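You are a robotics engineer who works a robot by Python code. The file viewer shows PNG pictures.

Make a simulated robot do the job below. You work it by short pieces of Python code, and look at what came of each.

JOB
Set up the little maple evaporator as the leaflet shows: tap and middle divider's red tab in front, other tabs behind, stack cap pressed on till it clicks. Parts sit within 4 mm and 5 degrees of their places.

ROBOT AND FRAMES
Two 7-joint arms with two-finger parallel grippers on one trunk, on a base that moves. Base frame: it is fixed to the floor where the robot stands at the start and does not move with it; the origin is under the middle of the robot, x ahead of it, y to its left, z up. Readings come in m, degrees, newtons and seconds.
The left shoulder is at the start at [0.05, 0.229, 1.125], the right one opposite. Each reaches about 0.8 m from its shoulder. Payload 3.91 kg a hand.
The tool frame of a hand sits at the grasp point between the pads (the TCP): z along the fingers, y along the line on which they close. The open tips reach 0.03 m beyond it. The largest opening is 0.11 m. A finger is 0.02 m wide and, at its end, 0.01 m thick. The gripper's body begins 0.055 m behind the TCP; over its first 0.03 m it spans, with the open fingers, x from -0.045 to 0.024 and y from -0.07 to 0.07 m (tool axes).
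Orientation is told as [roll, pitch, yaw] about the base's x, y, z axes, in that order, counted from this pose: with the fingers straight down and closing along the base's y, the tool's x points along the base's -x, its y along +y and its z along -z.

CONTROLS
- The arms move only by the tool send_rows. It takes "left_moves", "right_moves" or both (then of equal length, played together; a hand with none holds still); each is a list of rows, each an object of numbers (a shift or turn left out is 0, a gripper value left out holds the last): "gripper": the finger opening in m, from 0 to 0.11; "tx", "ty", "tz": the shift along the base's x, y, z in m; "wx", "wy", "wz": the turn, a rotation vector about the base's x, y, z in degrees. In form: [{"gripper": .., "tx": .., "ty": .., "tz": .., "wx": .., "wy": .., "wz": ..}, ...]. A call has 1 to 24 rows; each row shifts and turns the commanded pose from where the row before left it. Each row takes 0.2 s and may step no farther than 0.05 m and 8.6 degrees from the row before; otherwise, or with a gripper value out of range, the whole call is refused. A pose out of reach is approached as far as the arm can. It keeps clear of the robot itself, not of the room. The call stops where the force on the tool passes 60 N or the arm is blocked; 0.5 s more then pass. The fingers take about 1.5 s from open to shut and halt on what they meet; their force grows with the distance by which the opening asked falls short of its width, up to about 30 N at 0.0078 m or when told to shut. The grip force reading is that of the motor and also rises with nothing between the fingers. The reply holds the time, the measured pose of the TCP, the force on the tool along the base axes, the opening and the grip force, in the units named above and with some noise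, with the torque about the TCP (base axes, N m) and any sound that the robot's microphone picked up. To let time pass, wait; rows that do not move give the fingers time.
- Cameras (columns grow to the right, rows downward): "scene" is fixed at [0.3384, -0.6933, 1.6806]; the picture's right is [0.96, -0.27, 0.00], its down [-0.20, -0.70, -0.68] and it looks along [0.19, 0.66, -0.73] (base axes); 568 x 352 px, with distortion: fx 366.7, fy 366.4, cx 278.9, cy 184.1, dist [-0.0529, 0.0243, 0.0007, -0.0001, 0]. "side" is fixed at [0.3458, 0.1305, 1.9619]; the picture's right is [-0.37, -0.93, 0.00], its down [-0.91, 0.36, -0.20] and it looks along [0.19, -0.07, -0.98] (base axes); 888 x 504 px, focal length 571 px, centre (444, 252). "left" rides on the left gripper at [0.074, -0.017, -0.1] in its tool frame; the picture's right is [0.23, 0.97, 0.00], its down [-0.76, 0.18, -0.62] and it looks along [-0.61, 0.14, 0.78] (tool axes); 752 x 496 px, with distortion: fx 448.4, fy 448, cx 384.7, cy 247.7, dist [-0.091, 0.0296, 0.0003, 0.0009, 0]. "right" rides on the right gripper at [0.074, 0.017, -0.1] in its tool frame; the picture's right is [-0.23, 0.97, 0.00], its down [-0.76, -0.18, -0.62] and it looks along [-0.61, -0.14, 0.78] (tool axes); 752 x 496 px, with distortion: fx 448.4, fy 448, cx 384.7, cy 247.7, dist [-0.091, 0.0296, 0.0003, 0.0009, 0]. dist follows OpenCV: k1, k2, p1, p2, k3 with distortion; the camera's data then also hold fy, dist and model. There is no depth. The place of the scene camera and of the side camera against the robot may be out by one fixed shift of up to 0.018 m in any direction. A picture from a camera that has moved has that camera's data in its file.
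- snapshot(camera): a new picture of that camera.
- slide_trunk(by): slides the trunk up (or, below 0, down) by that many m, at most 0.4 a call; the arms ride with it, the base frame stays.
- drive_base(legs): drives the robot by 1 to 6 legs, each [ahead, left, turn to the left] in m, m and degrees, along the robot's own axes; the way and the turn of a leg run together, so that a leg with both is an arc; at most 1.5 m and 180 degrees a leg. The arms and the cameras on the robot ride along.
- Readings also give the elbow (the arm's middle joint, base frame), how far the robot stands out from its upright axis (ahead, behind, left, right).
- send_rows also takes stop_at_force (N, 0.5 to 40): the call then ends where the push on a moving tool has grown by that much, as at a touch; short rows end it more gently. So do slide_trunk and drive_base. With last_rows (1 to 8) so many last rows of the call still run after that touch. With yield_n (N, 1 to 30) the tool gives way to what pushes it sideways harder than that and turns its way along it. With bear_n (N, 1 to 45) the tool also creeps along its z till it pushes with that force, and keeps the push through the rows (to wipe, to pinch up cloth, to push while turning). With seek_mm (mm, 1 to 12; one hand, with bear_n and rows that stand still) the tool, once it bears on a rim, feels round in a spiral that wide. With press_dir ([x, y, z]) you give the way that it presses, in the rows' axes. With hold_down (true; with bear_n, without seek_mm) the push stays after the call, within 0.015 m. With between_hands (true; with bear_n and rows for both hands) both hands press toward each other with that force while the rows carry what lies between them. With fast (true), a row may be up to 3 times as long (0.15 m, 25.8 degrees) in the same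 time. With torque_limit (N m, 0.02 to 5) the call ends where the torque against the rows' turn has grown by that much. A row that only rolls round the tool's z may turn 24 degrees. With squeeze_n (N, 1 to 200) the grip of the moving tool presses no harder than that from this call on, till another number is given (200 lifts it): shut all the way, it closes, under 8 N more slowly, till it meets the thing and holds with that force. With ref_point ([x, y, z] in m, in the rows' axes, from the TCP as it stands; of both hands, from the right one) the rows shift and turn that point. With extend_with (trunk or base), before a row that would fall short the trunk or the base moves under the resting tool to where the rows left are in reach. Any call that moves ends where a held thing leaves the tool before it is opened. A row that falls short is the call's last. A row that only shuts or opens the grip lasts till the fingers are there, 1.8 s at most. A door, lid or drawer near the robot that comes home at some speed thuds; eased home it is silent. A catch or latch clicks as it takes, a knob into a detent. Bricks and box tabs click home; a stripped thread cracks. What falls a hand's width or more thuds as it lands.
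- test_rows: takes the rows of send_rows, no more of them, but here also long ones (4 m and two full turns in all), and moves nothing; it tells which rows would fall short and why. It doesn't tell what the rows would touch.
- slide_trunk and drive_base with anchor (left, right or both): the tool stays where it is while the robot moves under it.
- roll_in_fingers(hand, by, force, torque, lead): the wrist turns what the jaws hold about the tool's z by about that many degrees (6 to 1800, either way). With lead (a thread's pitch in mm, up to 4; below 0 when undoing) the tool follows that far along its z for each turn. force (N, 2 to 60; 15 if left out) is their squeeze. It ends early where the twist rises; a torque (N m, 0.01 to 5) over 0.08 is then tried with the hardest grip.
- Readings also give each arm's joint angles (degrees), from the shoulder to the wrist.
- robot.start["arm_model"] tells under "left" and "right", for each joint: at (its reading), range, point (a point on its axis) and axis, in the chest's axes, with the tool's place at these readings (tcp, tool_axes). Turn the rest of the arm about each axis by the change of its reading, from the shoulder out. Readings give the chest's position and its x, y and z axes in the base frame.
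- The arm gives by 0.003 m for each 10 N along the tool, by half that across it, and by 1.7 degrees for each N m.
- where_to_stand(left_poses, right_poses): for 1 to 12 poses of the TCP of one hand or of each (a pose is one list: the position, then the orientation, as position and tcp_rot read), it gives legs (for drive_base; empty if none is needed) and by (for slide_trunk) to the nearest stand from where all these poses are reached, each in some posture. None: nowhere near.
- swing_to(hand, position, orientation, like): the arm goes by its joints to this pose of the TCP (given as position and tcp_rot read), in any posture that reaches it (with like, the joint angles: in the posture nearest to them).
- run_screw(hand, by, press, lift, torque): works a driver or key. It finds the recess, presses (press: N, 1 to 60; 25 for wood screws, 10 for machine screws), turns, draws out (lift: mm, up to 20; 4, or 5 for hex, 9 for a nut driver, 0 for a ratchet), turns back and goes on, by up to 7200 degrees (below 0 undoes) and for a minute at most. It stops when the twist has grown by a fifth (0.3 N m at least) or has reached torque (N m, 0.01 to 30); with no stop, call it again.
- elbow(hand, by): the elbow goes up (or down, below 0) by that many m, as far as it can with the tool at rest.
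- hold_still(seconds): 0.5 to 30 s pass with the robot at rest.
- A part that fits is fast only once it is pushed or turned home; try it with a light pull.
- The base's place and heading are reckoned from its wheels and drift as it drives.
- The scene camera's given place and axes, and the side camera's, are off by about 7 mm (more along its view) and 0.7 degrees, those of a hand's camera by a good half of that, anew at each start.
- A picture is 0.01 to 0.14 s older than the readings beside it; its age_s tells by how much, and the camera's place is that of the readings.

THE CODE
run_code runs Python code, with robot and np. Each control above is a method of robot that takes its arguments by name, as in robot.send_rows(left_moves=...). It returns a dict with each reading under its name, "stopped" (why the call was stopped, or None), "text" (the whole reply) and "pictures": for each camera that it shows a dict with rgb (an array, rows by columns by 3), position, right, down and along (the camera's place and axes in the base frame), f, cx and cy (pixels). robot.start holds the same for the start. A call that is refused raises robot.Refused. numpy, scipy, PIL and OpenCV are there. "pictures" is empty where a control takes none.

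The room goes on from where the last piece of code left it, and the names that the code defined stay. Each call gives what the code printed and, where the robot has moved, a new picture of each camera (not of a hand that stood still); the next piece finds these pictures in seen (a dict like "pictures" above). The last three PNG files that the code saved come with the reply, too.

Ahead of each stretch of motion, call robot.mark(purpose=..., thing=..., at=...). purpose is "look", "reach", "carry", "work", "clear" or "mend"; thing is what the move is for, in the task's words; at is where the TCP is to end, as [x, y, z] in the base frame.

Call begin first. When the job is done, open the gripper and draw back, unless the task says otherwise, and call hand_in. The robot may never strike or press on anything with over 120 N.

Request:
begin()

```text
The code runs in /workdir/runs/start0.
clock: 0.0
left_position: [0.3953, 0.1326, 1.2043]
left_tcp_rot: [0.1, 0.0, 0.0]
left_wrist_force: [-0.2, 0.9, -0.9]
left_moment: [0.0, 0.01, 0.0]
left_finger_gap: 0.1099
left_finger_force: 0.1
left_joint angles: [136.2, 32.4, -101.2, 93.1, -50.5, 102.3, -118.9]
left_elbow: [0.2396, 0.3773, 1.3205]
right_position: [0.3093, -0.1704, 1.1572]
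right_tcp_rot: [0.1, 0.1, 0.0]
right_wrist_force: [0.7, 0.2, -1.2]
right_moment: [0.0, 0.0, -0.01]
right_finger_gap: 0.11
right_finger_force: 0.0
right_joint angles: [114.0, 46.2, -70.4, 118.7, -55.4, 112.0, -97.6]
right_elbow: [0.2556, -0.4418, 1.2222]
trunk travel left (down, up): [-0.345, 0.158]
robot x, y, heading: [0.0041, -0.0028, -0.2]
stands out: [0.441, 0.295, 0.445, 0.506]
chest position: [-0.0015, 0.0003, 1.1251]
chest axes: [[1.0, 0.0, 0.0], [0.0, 1.0, 0.0], [0.0, 0.0, 1.0]]
at 0 s; pictures: scene, right, left, side
```

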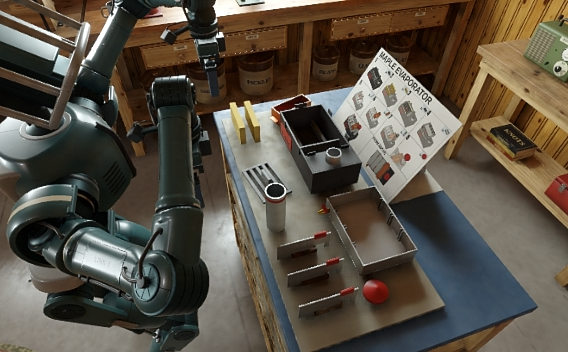

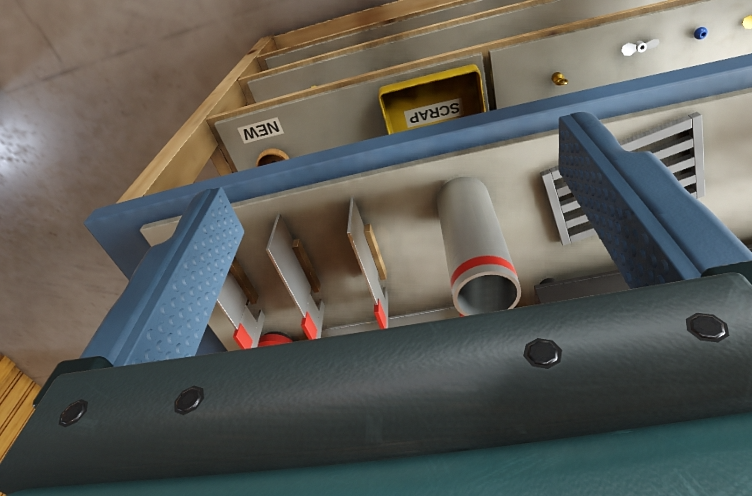

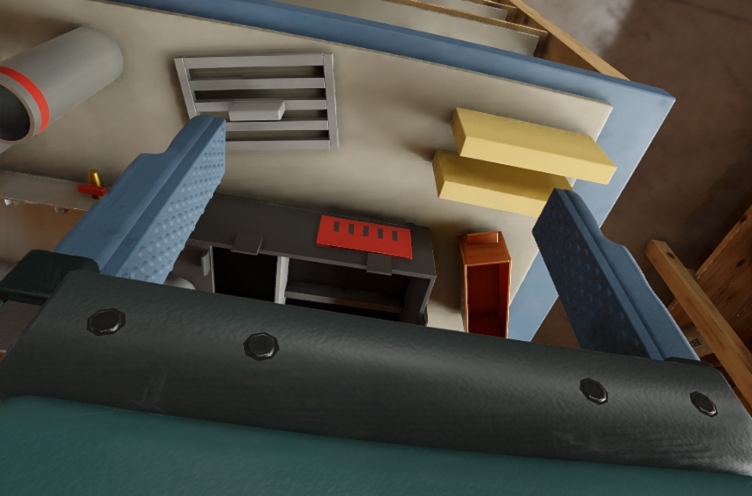

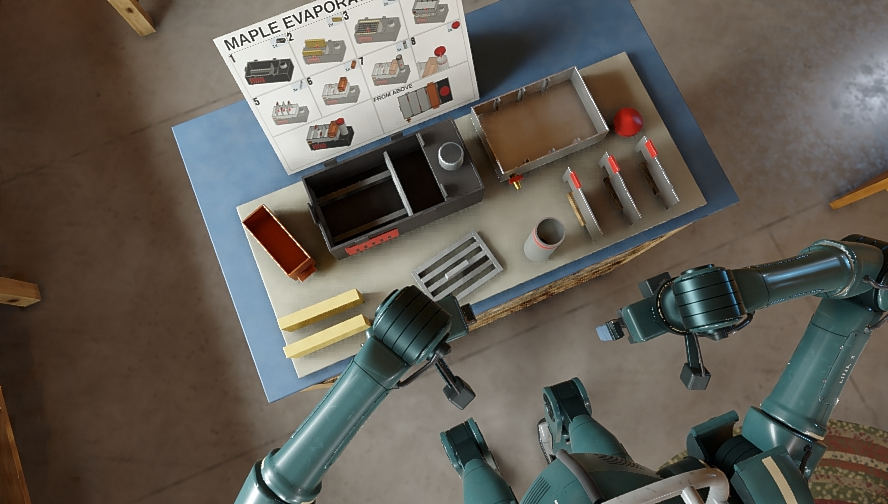

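```python
from PIL import Image
import cv2, os
print(os.getcwd())
print(robot.start.keys())
P=robot.start['pictures']
for k,v in P.items():
    print(k,{a:(b if a!='rgb' else b.shape) for a,b in v.items()})
    Image.fromarray(v['rgb']).save(f's0_{k}.png')
def crop(img,box,s,name):
    if isinstance(img,dict): img=img['rgb']
    im=Image.fromarray(img).crop(box); im=im.resize((int(im.width*s),int(im.height*s)),Image.LANCZOS); im.save(name)
crop(P['side'],(205,0,495,180),5,'a.png')
crop(P['scene'],(320,40,470,210),6,'b.png')
print(robot.start['arm_model'])
```

```text
/workdir/runs/start0
dict_keys(['stopped', 'text', 'clock', 'left_position', 'left_tcp_rot', 'left_wrist_force', 'left_moment', 'left_finger_gap', 'left_finger_force', 'left_joint angles', 'left_elbow', 'right_position', 'right_tcp_rot', 'right_wrist_force', 'right_moment', 'right_finger_gap', 'right_finger_force', 'right_joint angles', 'right_elbow', 'trunk travel left (down, up)', 'robot x, y, heading', 'stands out', 'chest position', 'chest axes', 'pictures', 'arm_model'])
scene {'position': array([ 0.3384, -0.6933,  1.6806]), 'right': array([ 0.9615, -0.2748,  0.    ]), 'down': array([-0.2006, -0.7019, -0.6834]), 'along': array([ 0.1878,  0.6571, -0.73  ]), 'f': 366.7, 'cx': 278.9, 'cy': 184.1, 'fy': 366.4, 'dist': array([-0.0529,  0.0243,  0.0007, -0.0001,  0.    ]), 'model': 'radial', 'age_s': 0.032, 'rgb': (352, 568, 3)}
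right {'position': array([ 0.2356, -0.1547,  1.2562]), 'right': array([2.247e-01, 9.744e-01, 7.000e-04]), 'down': array([ 0.7621, -0.1761,  0.6232]), 'along': array([ 0.6073, -0.1395, -0.7821]), 'f': 448.4, 'cx': 384.7, 'cy': 247.7, 'fy': 448.0, 'dist': array([-0.091 ,  0.0296,  0.0003,  0.0009,  0.    ]), 'model': 'radial', 'age_s': 0.039, 'rgb': (496, 752, 3)}
left {'position': array([0.3214, 0.1149, 1.3053]), 'right': array([-2.287e-01,  9.735e-01,  7.000e-04]), 'down': array([0.7602, 0.1782, 0.6247]), 'along': array([ 0.608 ,  0.1435, -0.7808]), 'f': 448.4, 'cx': 384.7, 'cy': 247.7, 'fy': 448.0, 'dist': array([-0.091 ,  0.0296,  0.0003,  0.0009,  0.    ]), 'model': 'radial', 'age_s': 0.026, 'rgb': (496, 752, 3)}
side {'position': array([0.3458, 0.1305, 1.9619]), 'right': array([-0.3689, -0.9295,  0.    ]), 'down': array([-0.9104,  0.3614, -0.2015]), 'along': array([ 0.1873, -0.0743, -0.9795]), 'f': 571.1, 'cx': 444.0, 'cy': 252.0, 'age_s': 0.023, 'rgb': (504, 888, 3)}
{'left': {'at': [136.22, 32.43, -101.2, 93.05, -50.54, 102.27, -118.89], 'range': [[-66.0, 170.0], [-23.0, 147.0], [-147.0, 147.0], [2.0, 144.0], [-164.0, 164.0], [-115.0, 115.0], [-172.0, 172.0]], 'point': [[0.05, 0.1646, 0.0], [0.05, 0.229, 0.0], [0.1043, 0.2789, 0.0567], [0.2411, 0.3787, 0.1938], [0.2987, 0.3064, 0.2267], [0.395, 0.1319, 0.2701], [0.3951, 0.1319, 0.2151]], 'axis': [[0.0, -1.0, 0.0], [-0.722, 0.0, 0.6919], [-0.584, -0.5363, -0.6094], [0.6362, 0.1639, -0.7539], [-0.4724, 0.8553, -0.2127], [0.8753, 0.4836, 0.0007], [-0.0007, -0.0002, 1.0]], 'slides': [False, False, False, False, False, False, False], 'tcp': [0.3952, 0.132, 0.0801], 'tool_axes': [[-1.0, -0.0006, -0.0007], [-0.0006, 1.0, 0.0002], [0.0007, 0.0002, -1.0]]}, 'right': {'at': [113.97, 46.24, -70.44, 118.67, -55.43, 112.04, -97.63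], 'range': [[-66.0, 170.0], [-23.0, 147.0], [-147.0, 147.0], [2.0, 144.0], [-164.0, 164.0], [-115.0, 115.0], [-172.0, 172.0]], 'point': [[0.05, -0.1646, 0.0], [0.05, -0.229, 0.0], [0.1088, -0.2962, 0.0261], [0.2556, -0.4399, 0.0987], [0.2832, -0.3581, 0.1454], [0.3083, -0.1708, 0.2221], [0.3083, -0.1707, 0.1671]], 'axis': [[0.0, -1.0, 0.0], [0.4062, 0.0, -0.9138], [0.632, -0.7222, 0.2809], [-0.6037, -0.2316, 0.7628], [0.1231, 0.9183, 0.3762], [-0.9911, 0.1329, -0.0002], [0.0003, 0.0009, -1.0]], 'slides': [False, False, False, False, False, False, False], 'tcp': [0.3084, -0.1706, 0.0321], 'tool_axes': [[-1.0, 0.0002, -0.0003], [0.0002, 1.0, 0.0009], [0.0003, 0.0009, -1.0]]}}
at 0 s; pictures: s0_side.png, a.png, b.png
```

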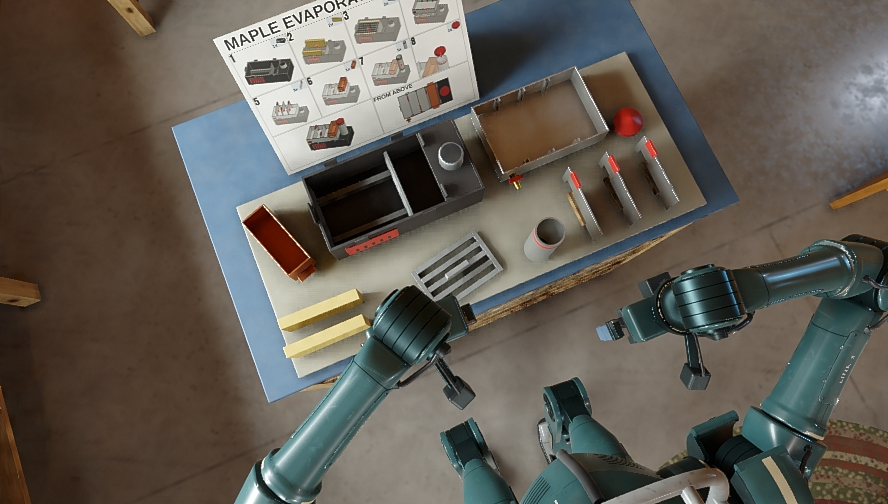

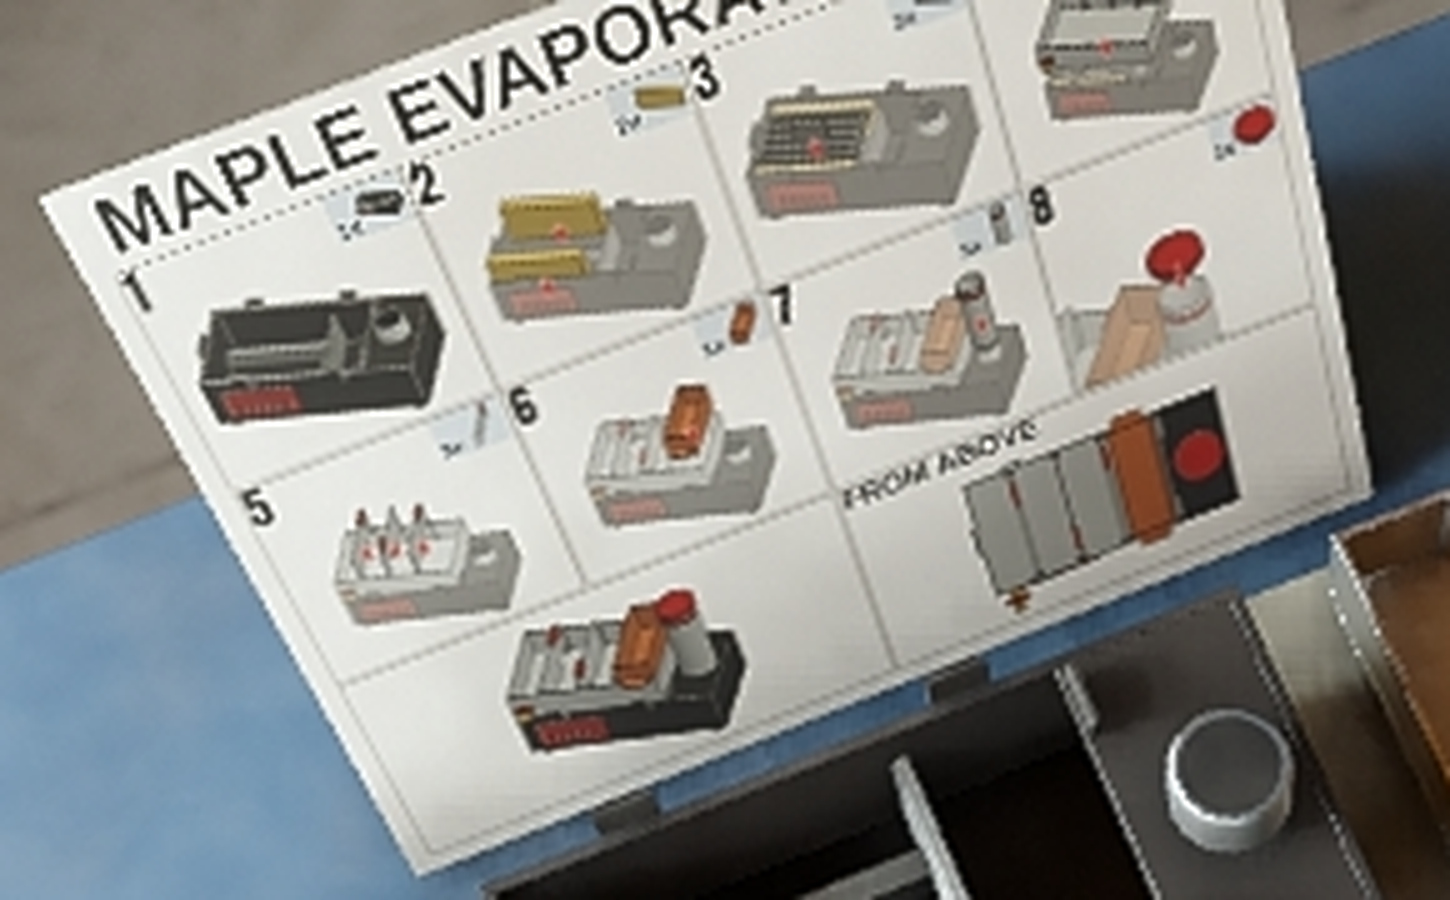

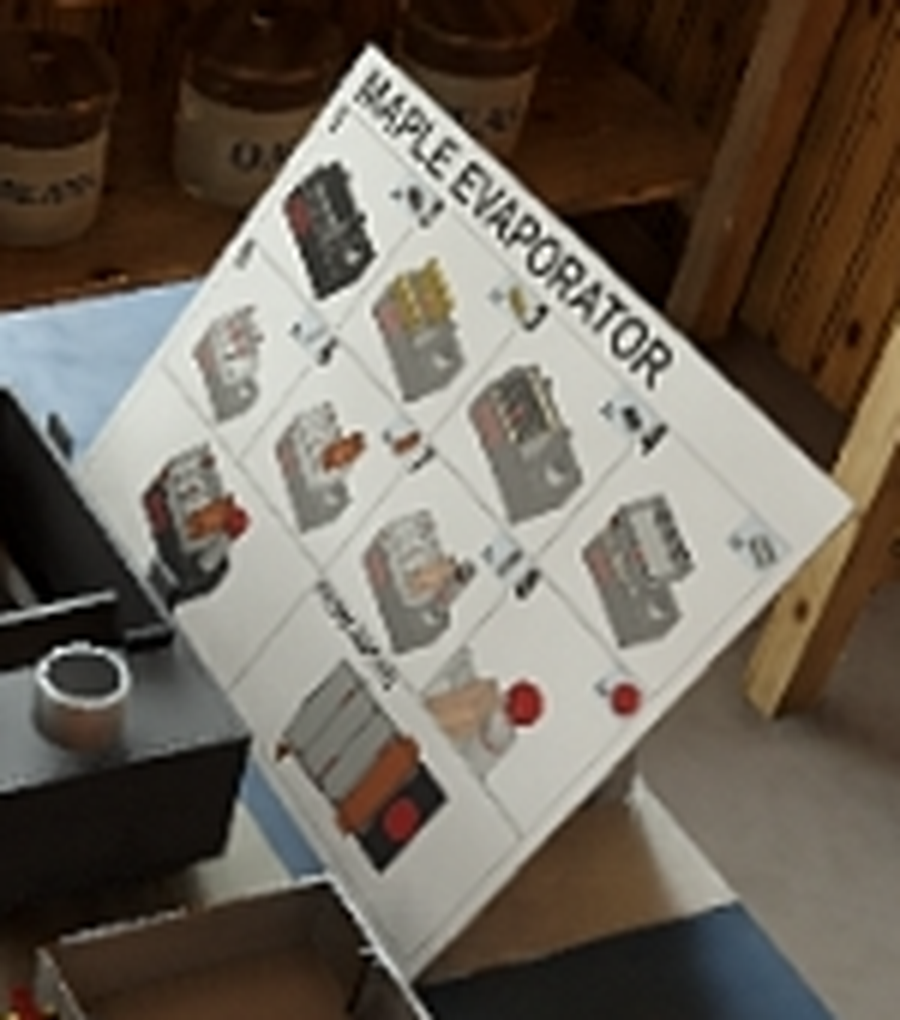

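```python
def avg(cam,n=6):
    ims=[]
    for i in range(n):
        r=robot.snapshot(camera=cam); p=r['pictures'][cam]; ims.append(p['rgb'].astype(float))
    p=dict(p); p['rgb']=np.clip(np.mean(ims,0)+.5,0,255).astype(np.uint8); return p
A={c:avg(c,8) for c in ['side','scene','left','right']}
A0=dict(A)
def gam(img,g=0.6):
    if isinstance(img,dict): img=img['rgb']
    return (255*(img/255.)**g).astype(np.uint8)
crop(gam(A['side']),(230,100,510,300),5,'a.png')
crop(gam(A['side'],.8),(460,50,720,280),5,'b.png')
crop(gam(A['scene']),(210,85,450,325),5,'c.png')
```

```text
at 0 s; pictures: a.png, b.png, c.png
```

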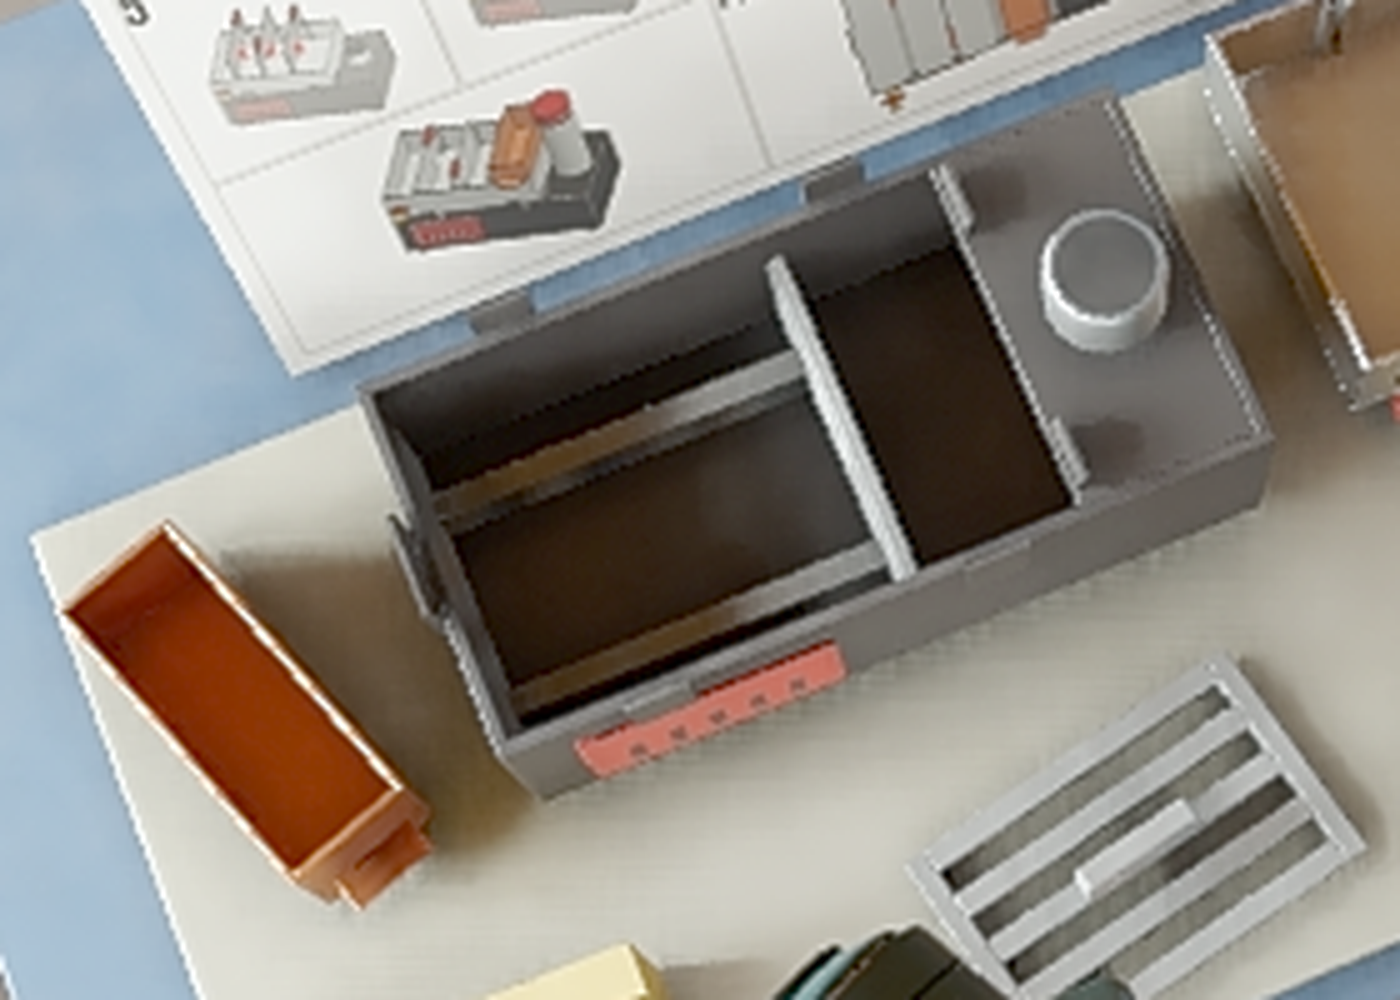

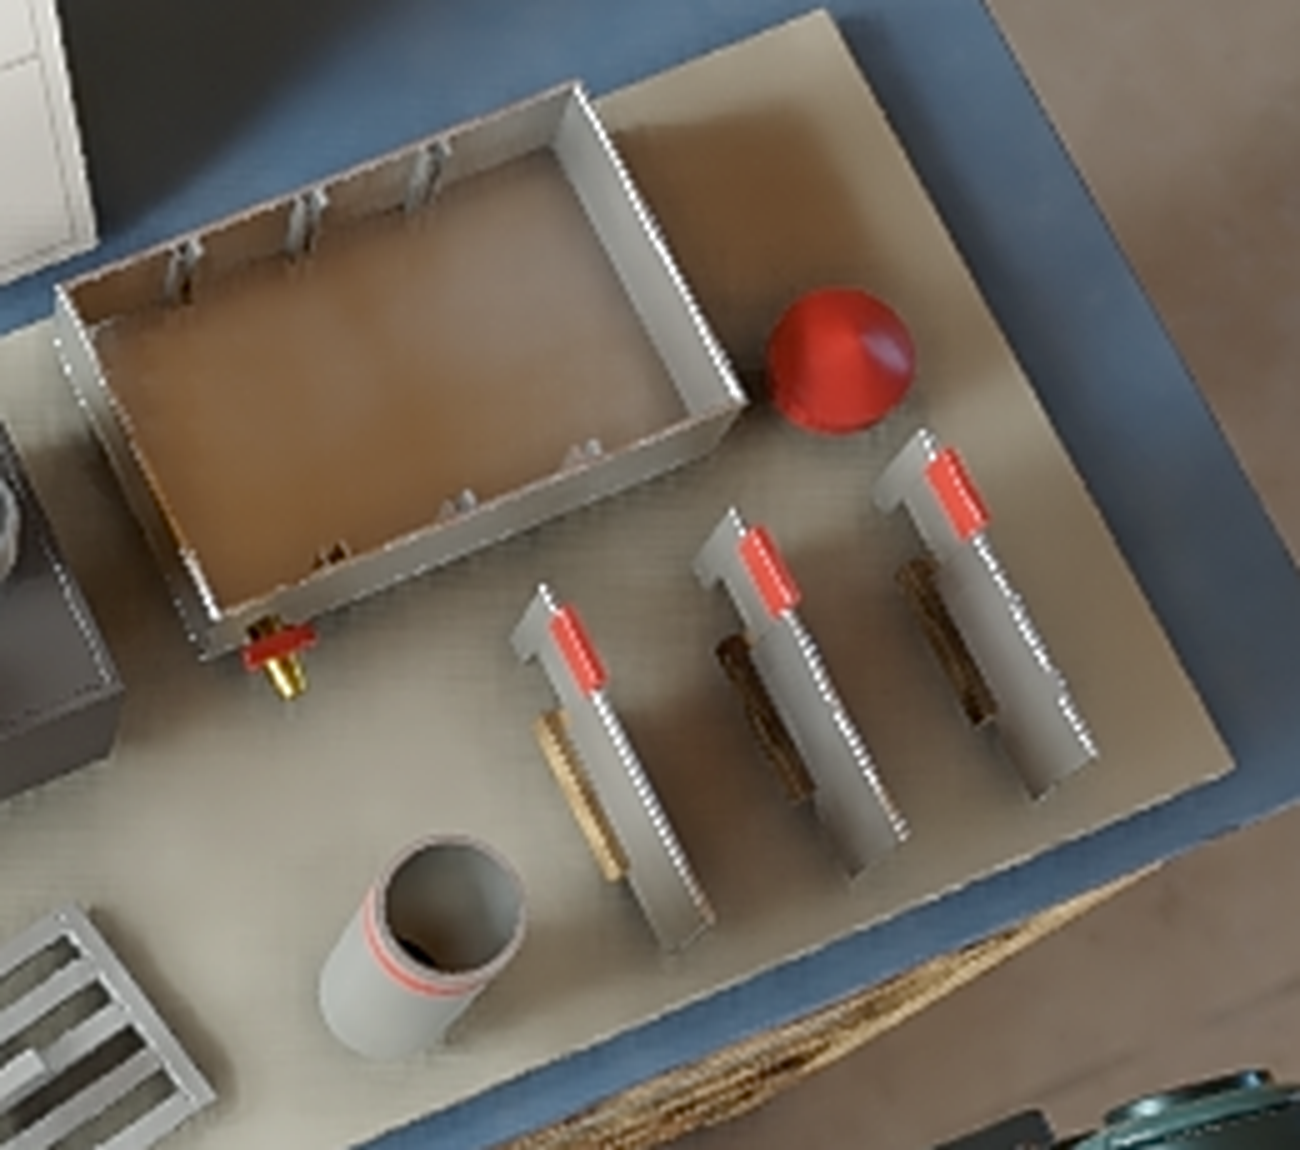

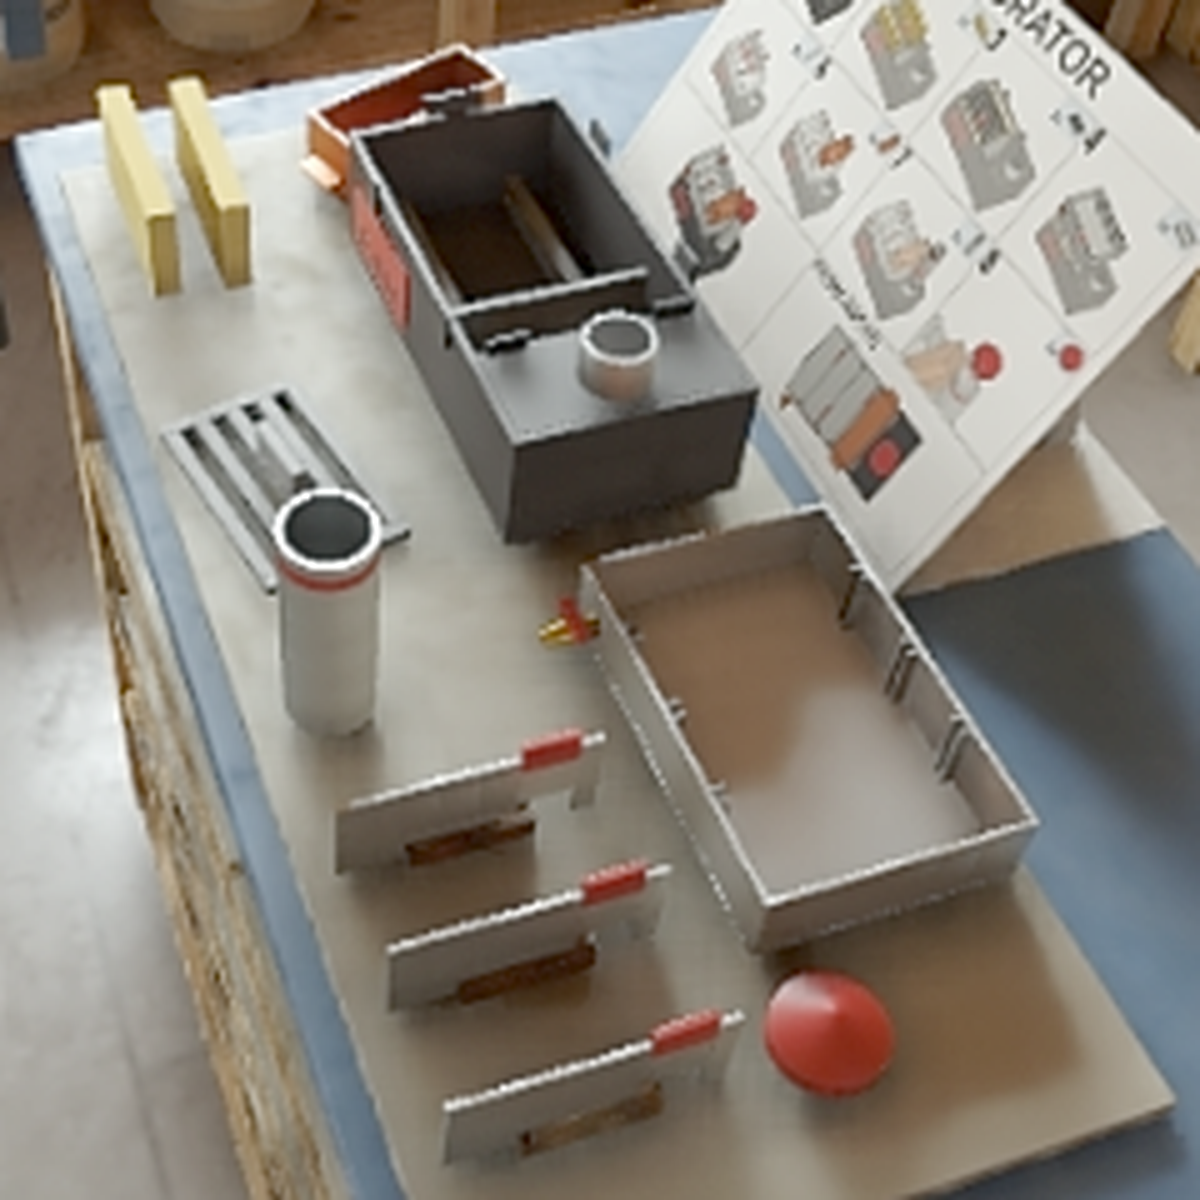

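```python
crop(gam(A['left'],.7),(0,0,700,350),2.6,'a.png')
crop(gam(A['right'],.8),(130,100,730,360),3,'b.png')
# rectify leaflet
src=np.float32([[213,39.5],[288.5,174.5],[479.3,98.5],[465,-55]])
# use 3 known corners and line intersections
def inter(p1,p2,p3,p4):
    l1=np.cross([*p1,1],[*p2,1]);l2=np.cross([*p3,1],[*p4,1]);x=np.cross(l1,l2);return x[:2]/x[2]
c=inter((213,39.5),(312,0),(479.3,98.5),(462,0))
src[3]=c
H=cv2.getPerspectiveTransform(src,np.float32([[0,0],[0,1250],[1800,1250],[1800,0]]))
Image.fromarray(cv2.warpPerspective(A['side']['rgb'],H,(1800,1250),flags=cv2.INTER_LANCZOS4)).save('c.png')
```

```text
at 0 s; pictures: a.png, b.png, c.png
```

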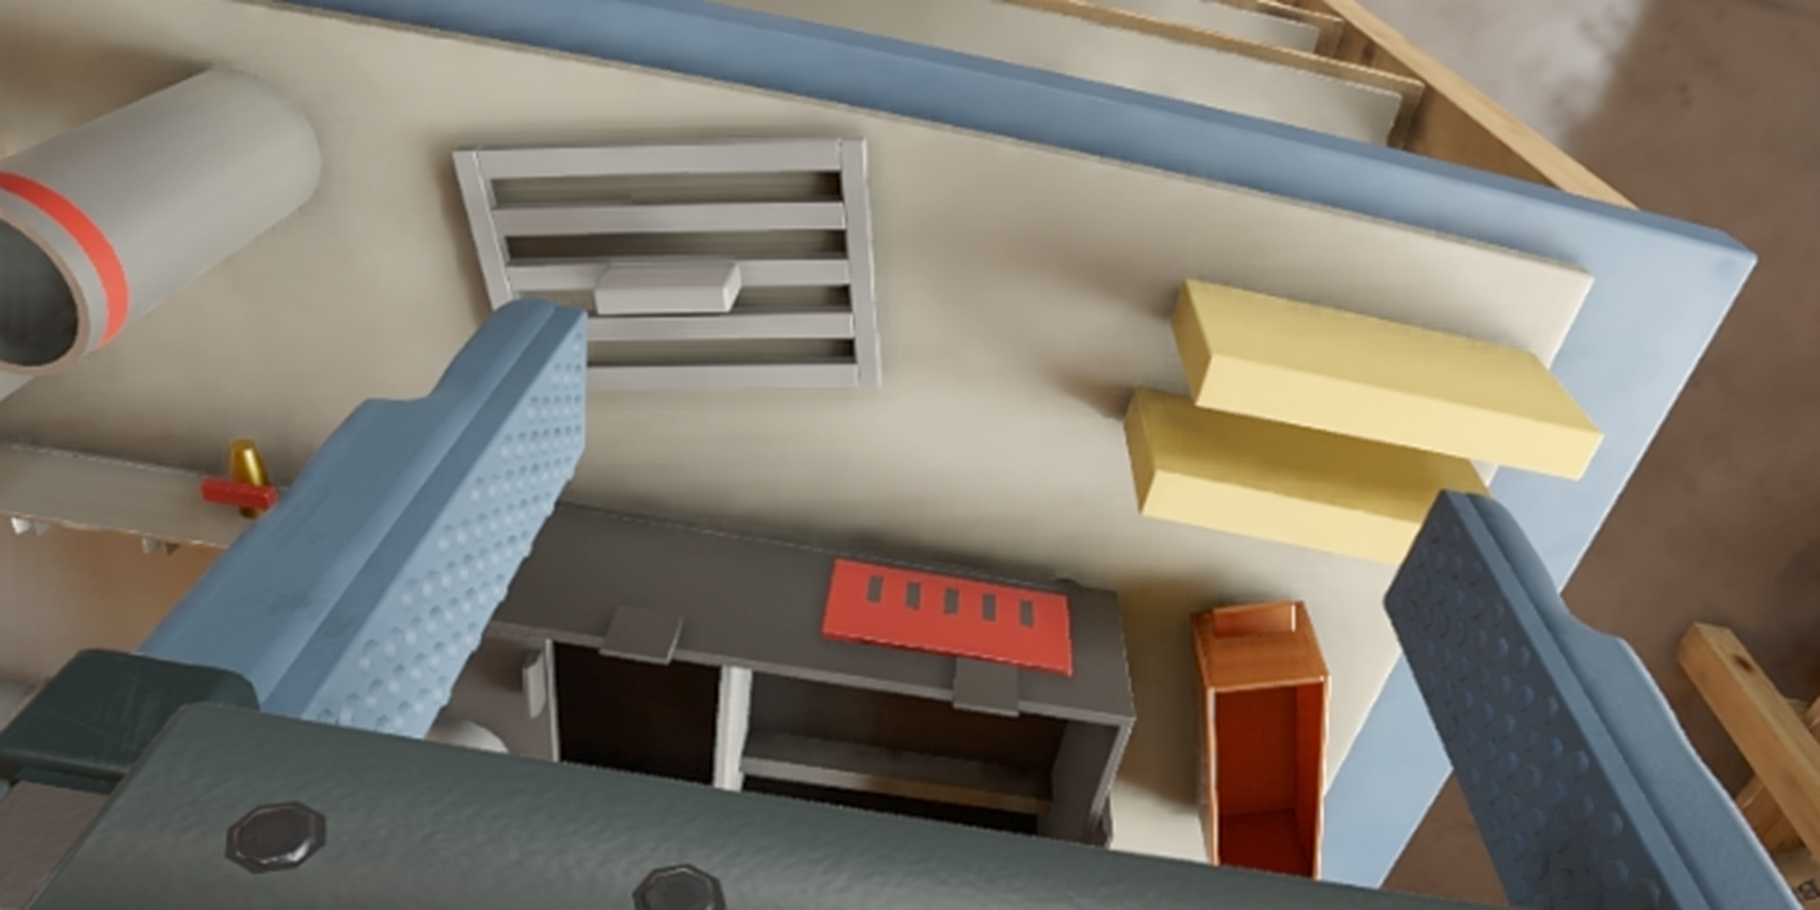

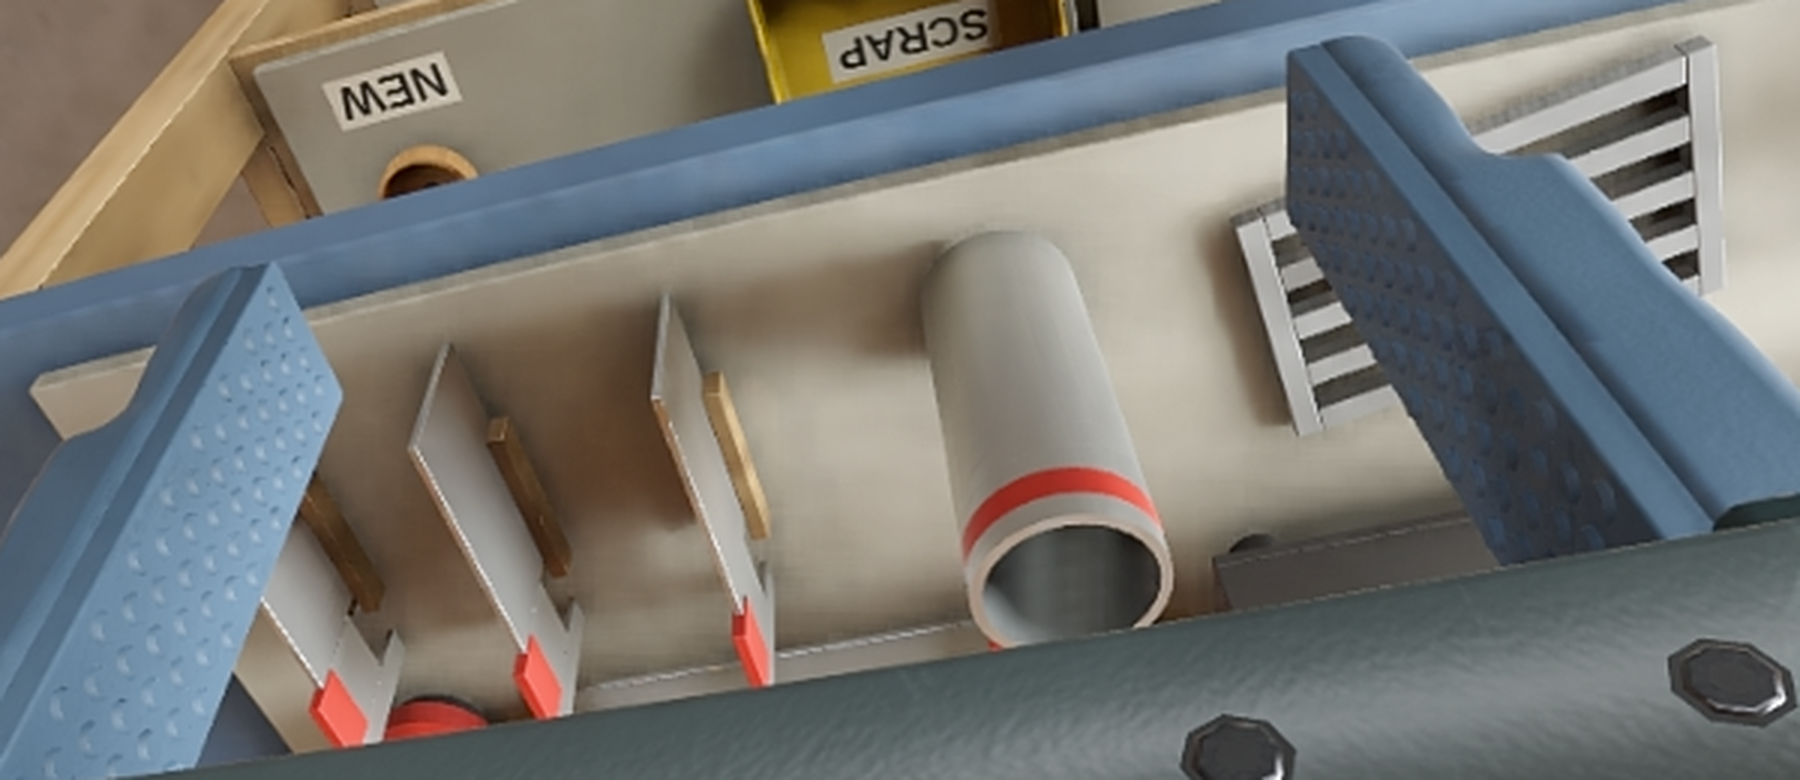

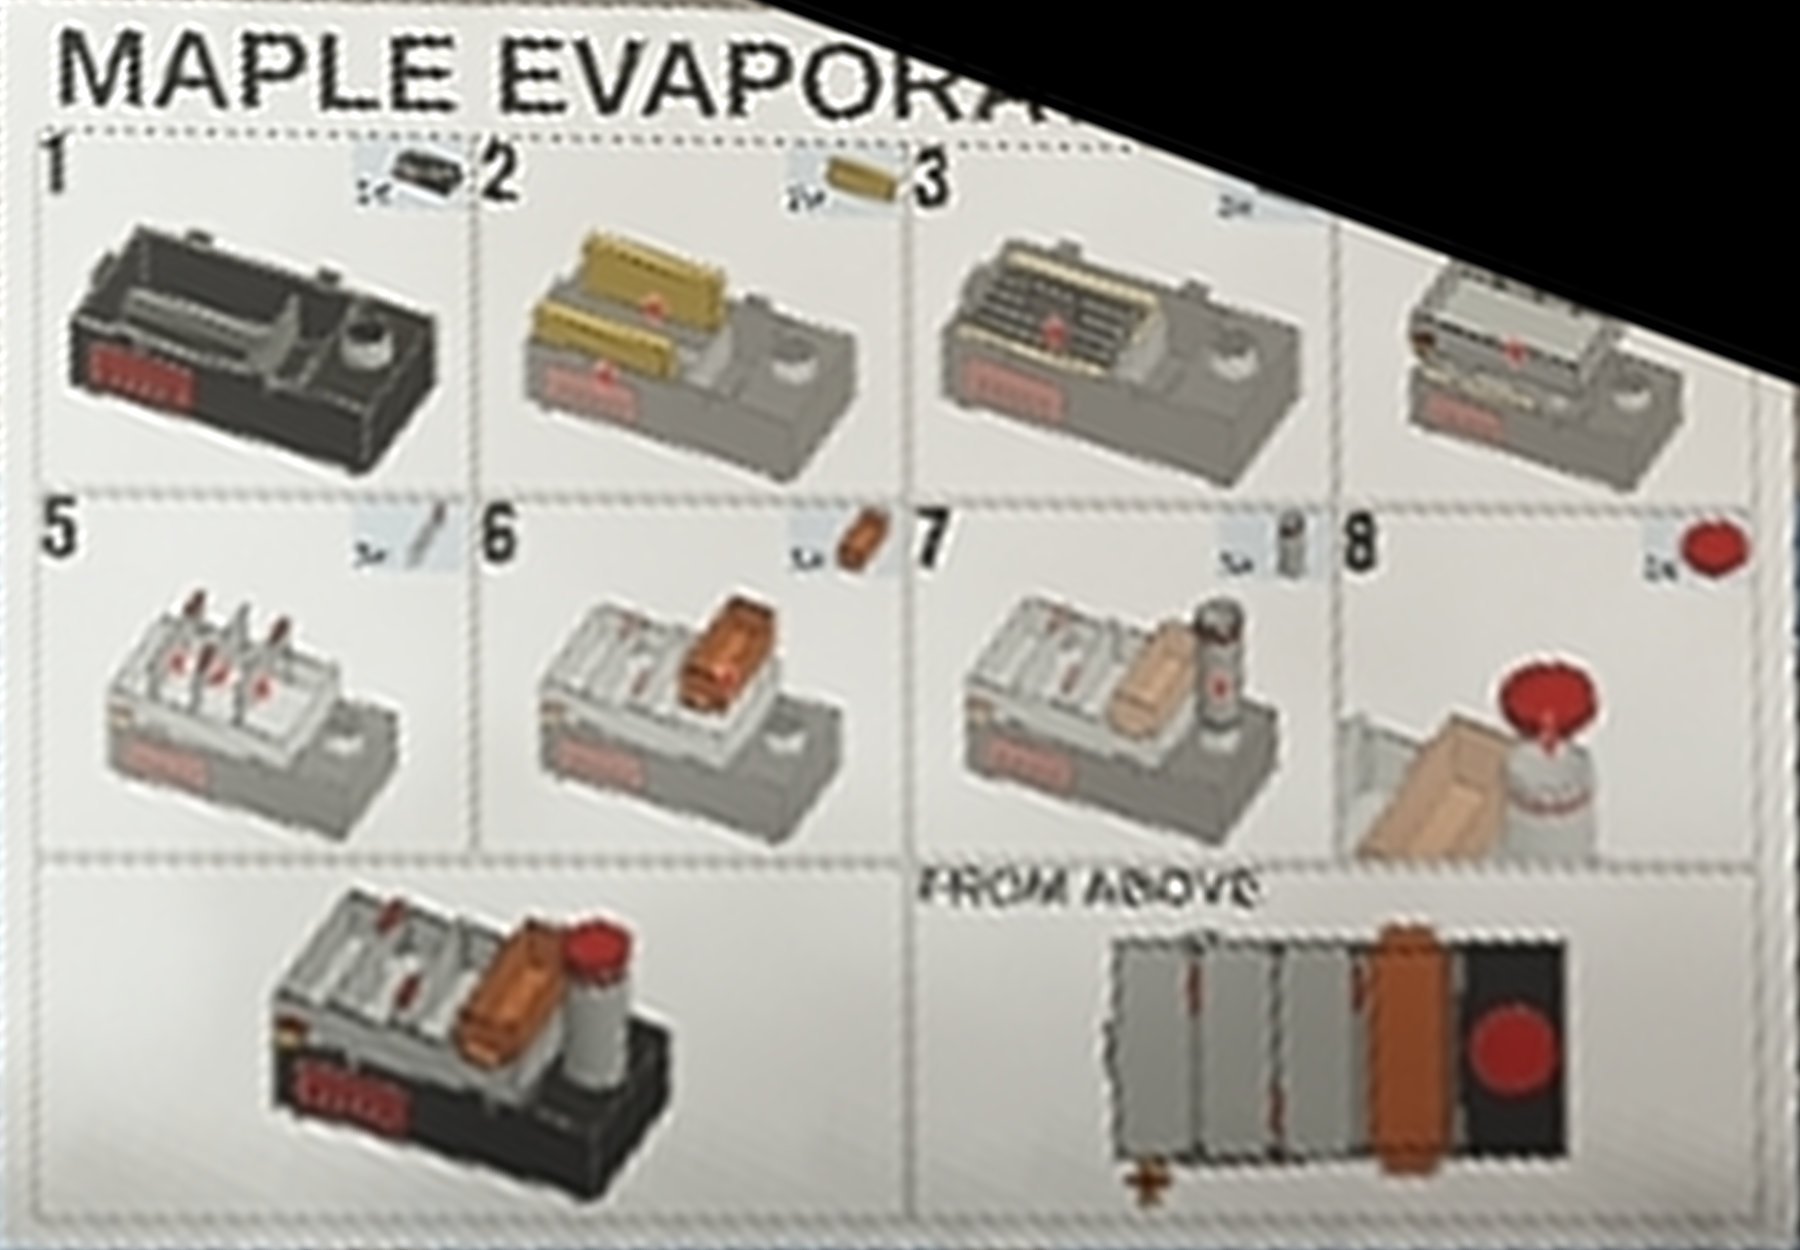

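```python
from PIL import ImageDraw
from scipy.spatial.transform import Rotation as Rot
from scipy.optimize import least_squares
np.set_printoptions(precision=4,suppress=True,linewidth=150)
crop(gam(A['side'],.9),(230,190,400,410),6,'a.png')
crop(gam(A['scene'],.7),(205,85,375,205),9,'b.png')
crop(gam(A['left'],.9),(400,70,700,350),5,'c.png')
```

```text
at 0 s; pictures: a.png, b.png, c.png
```

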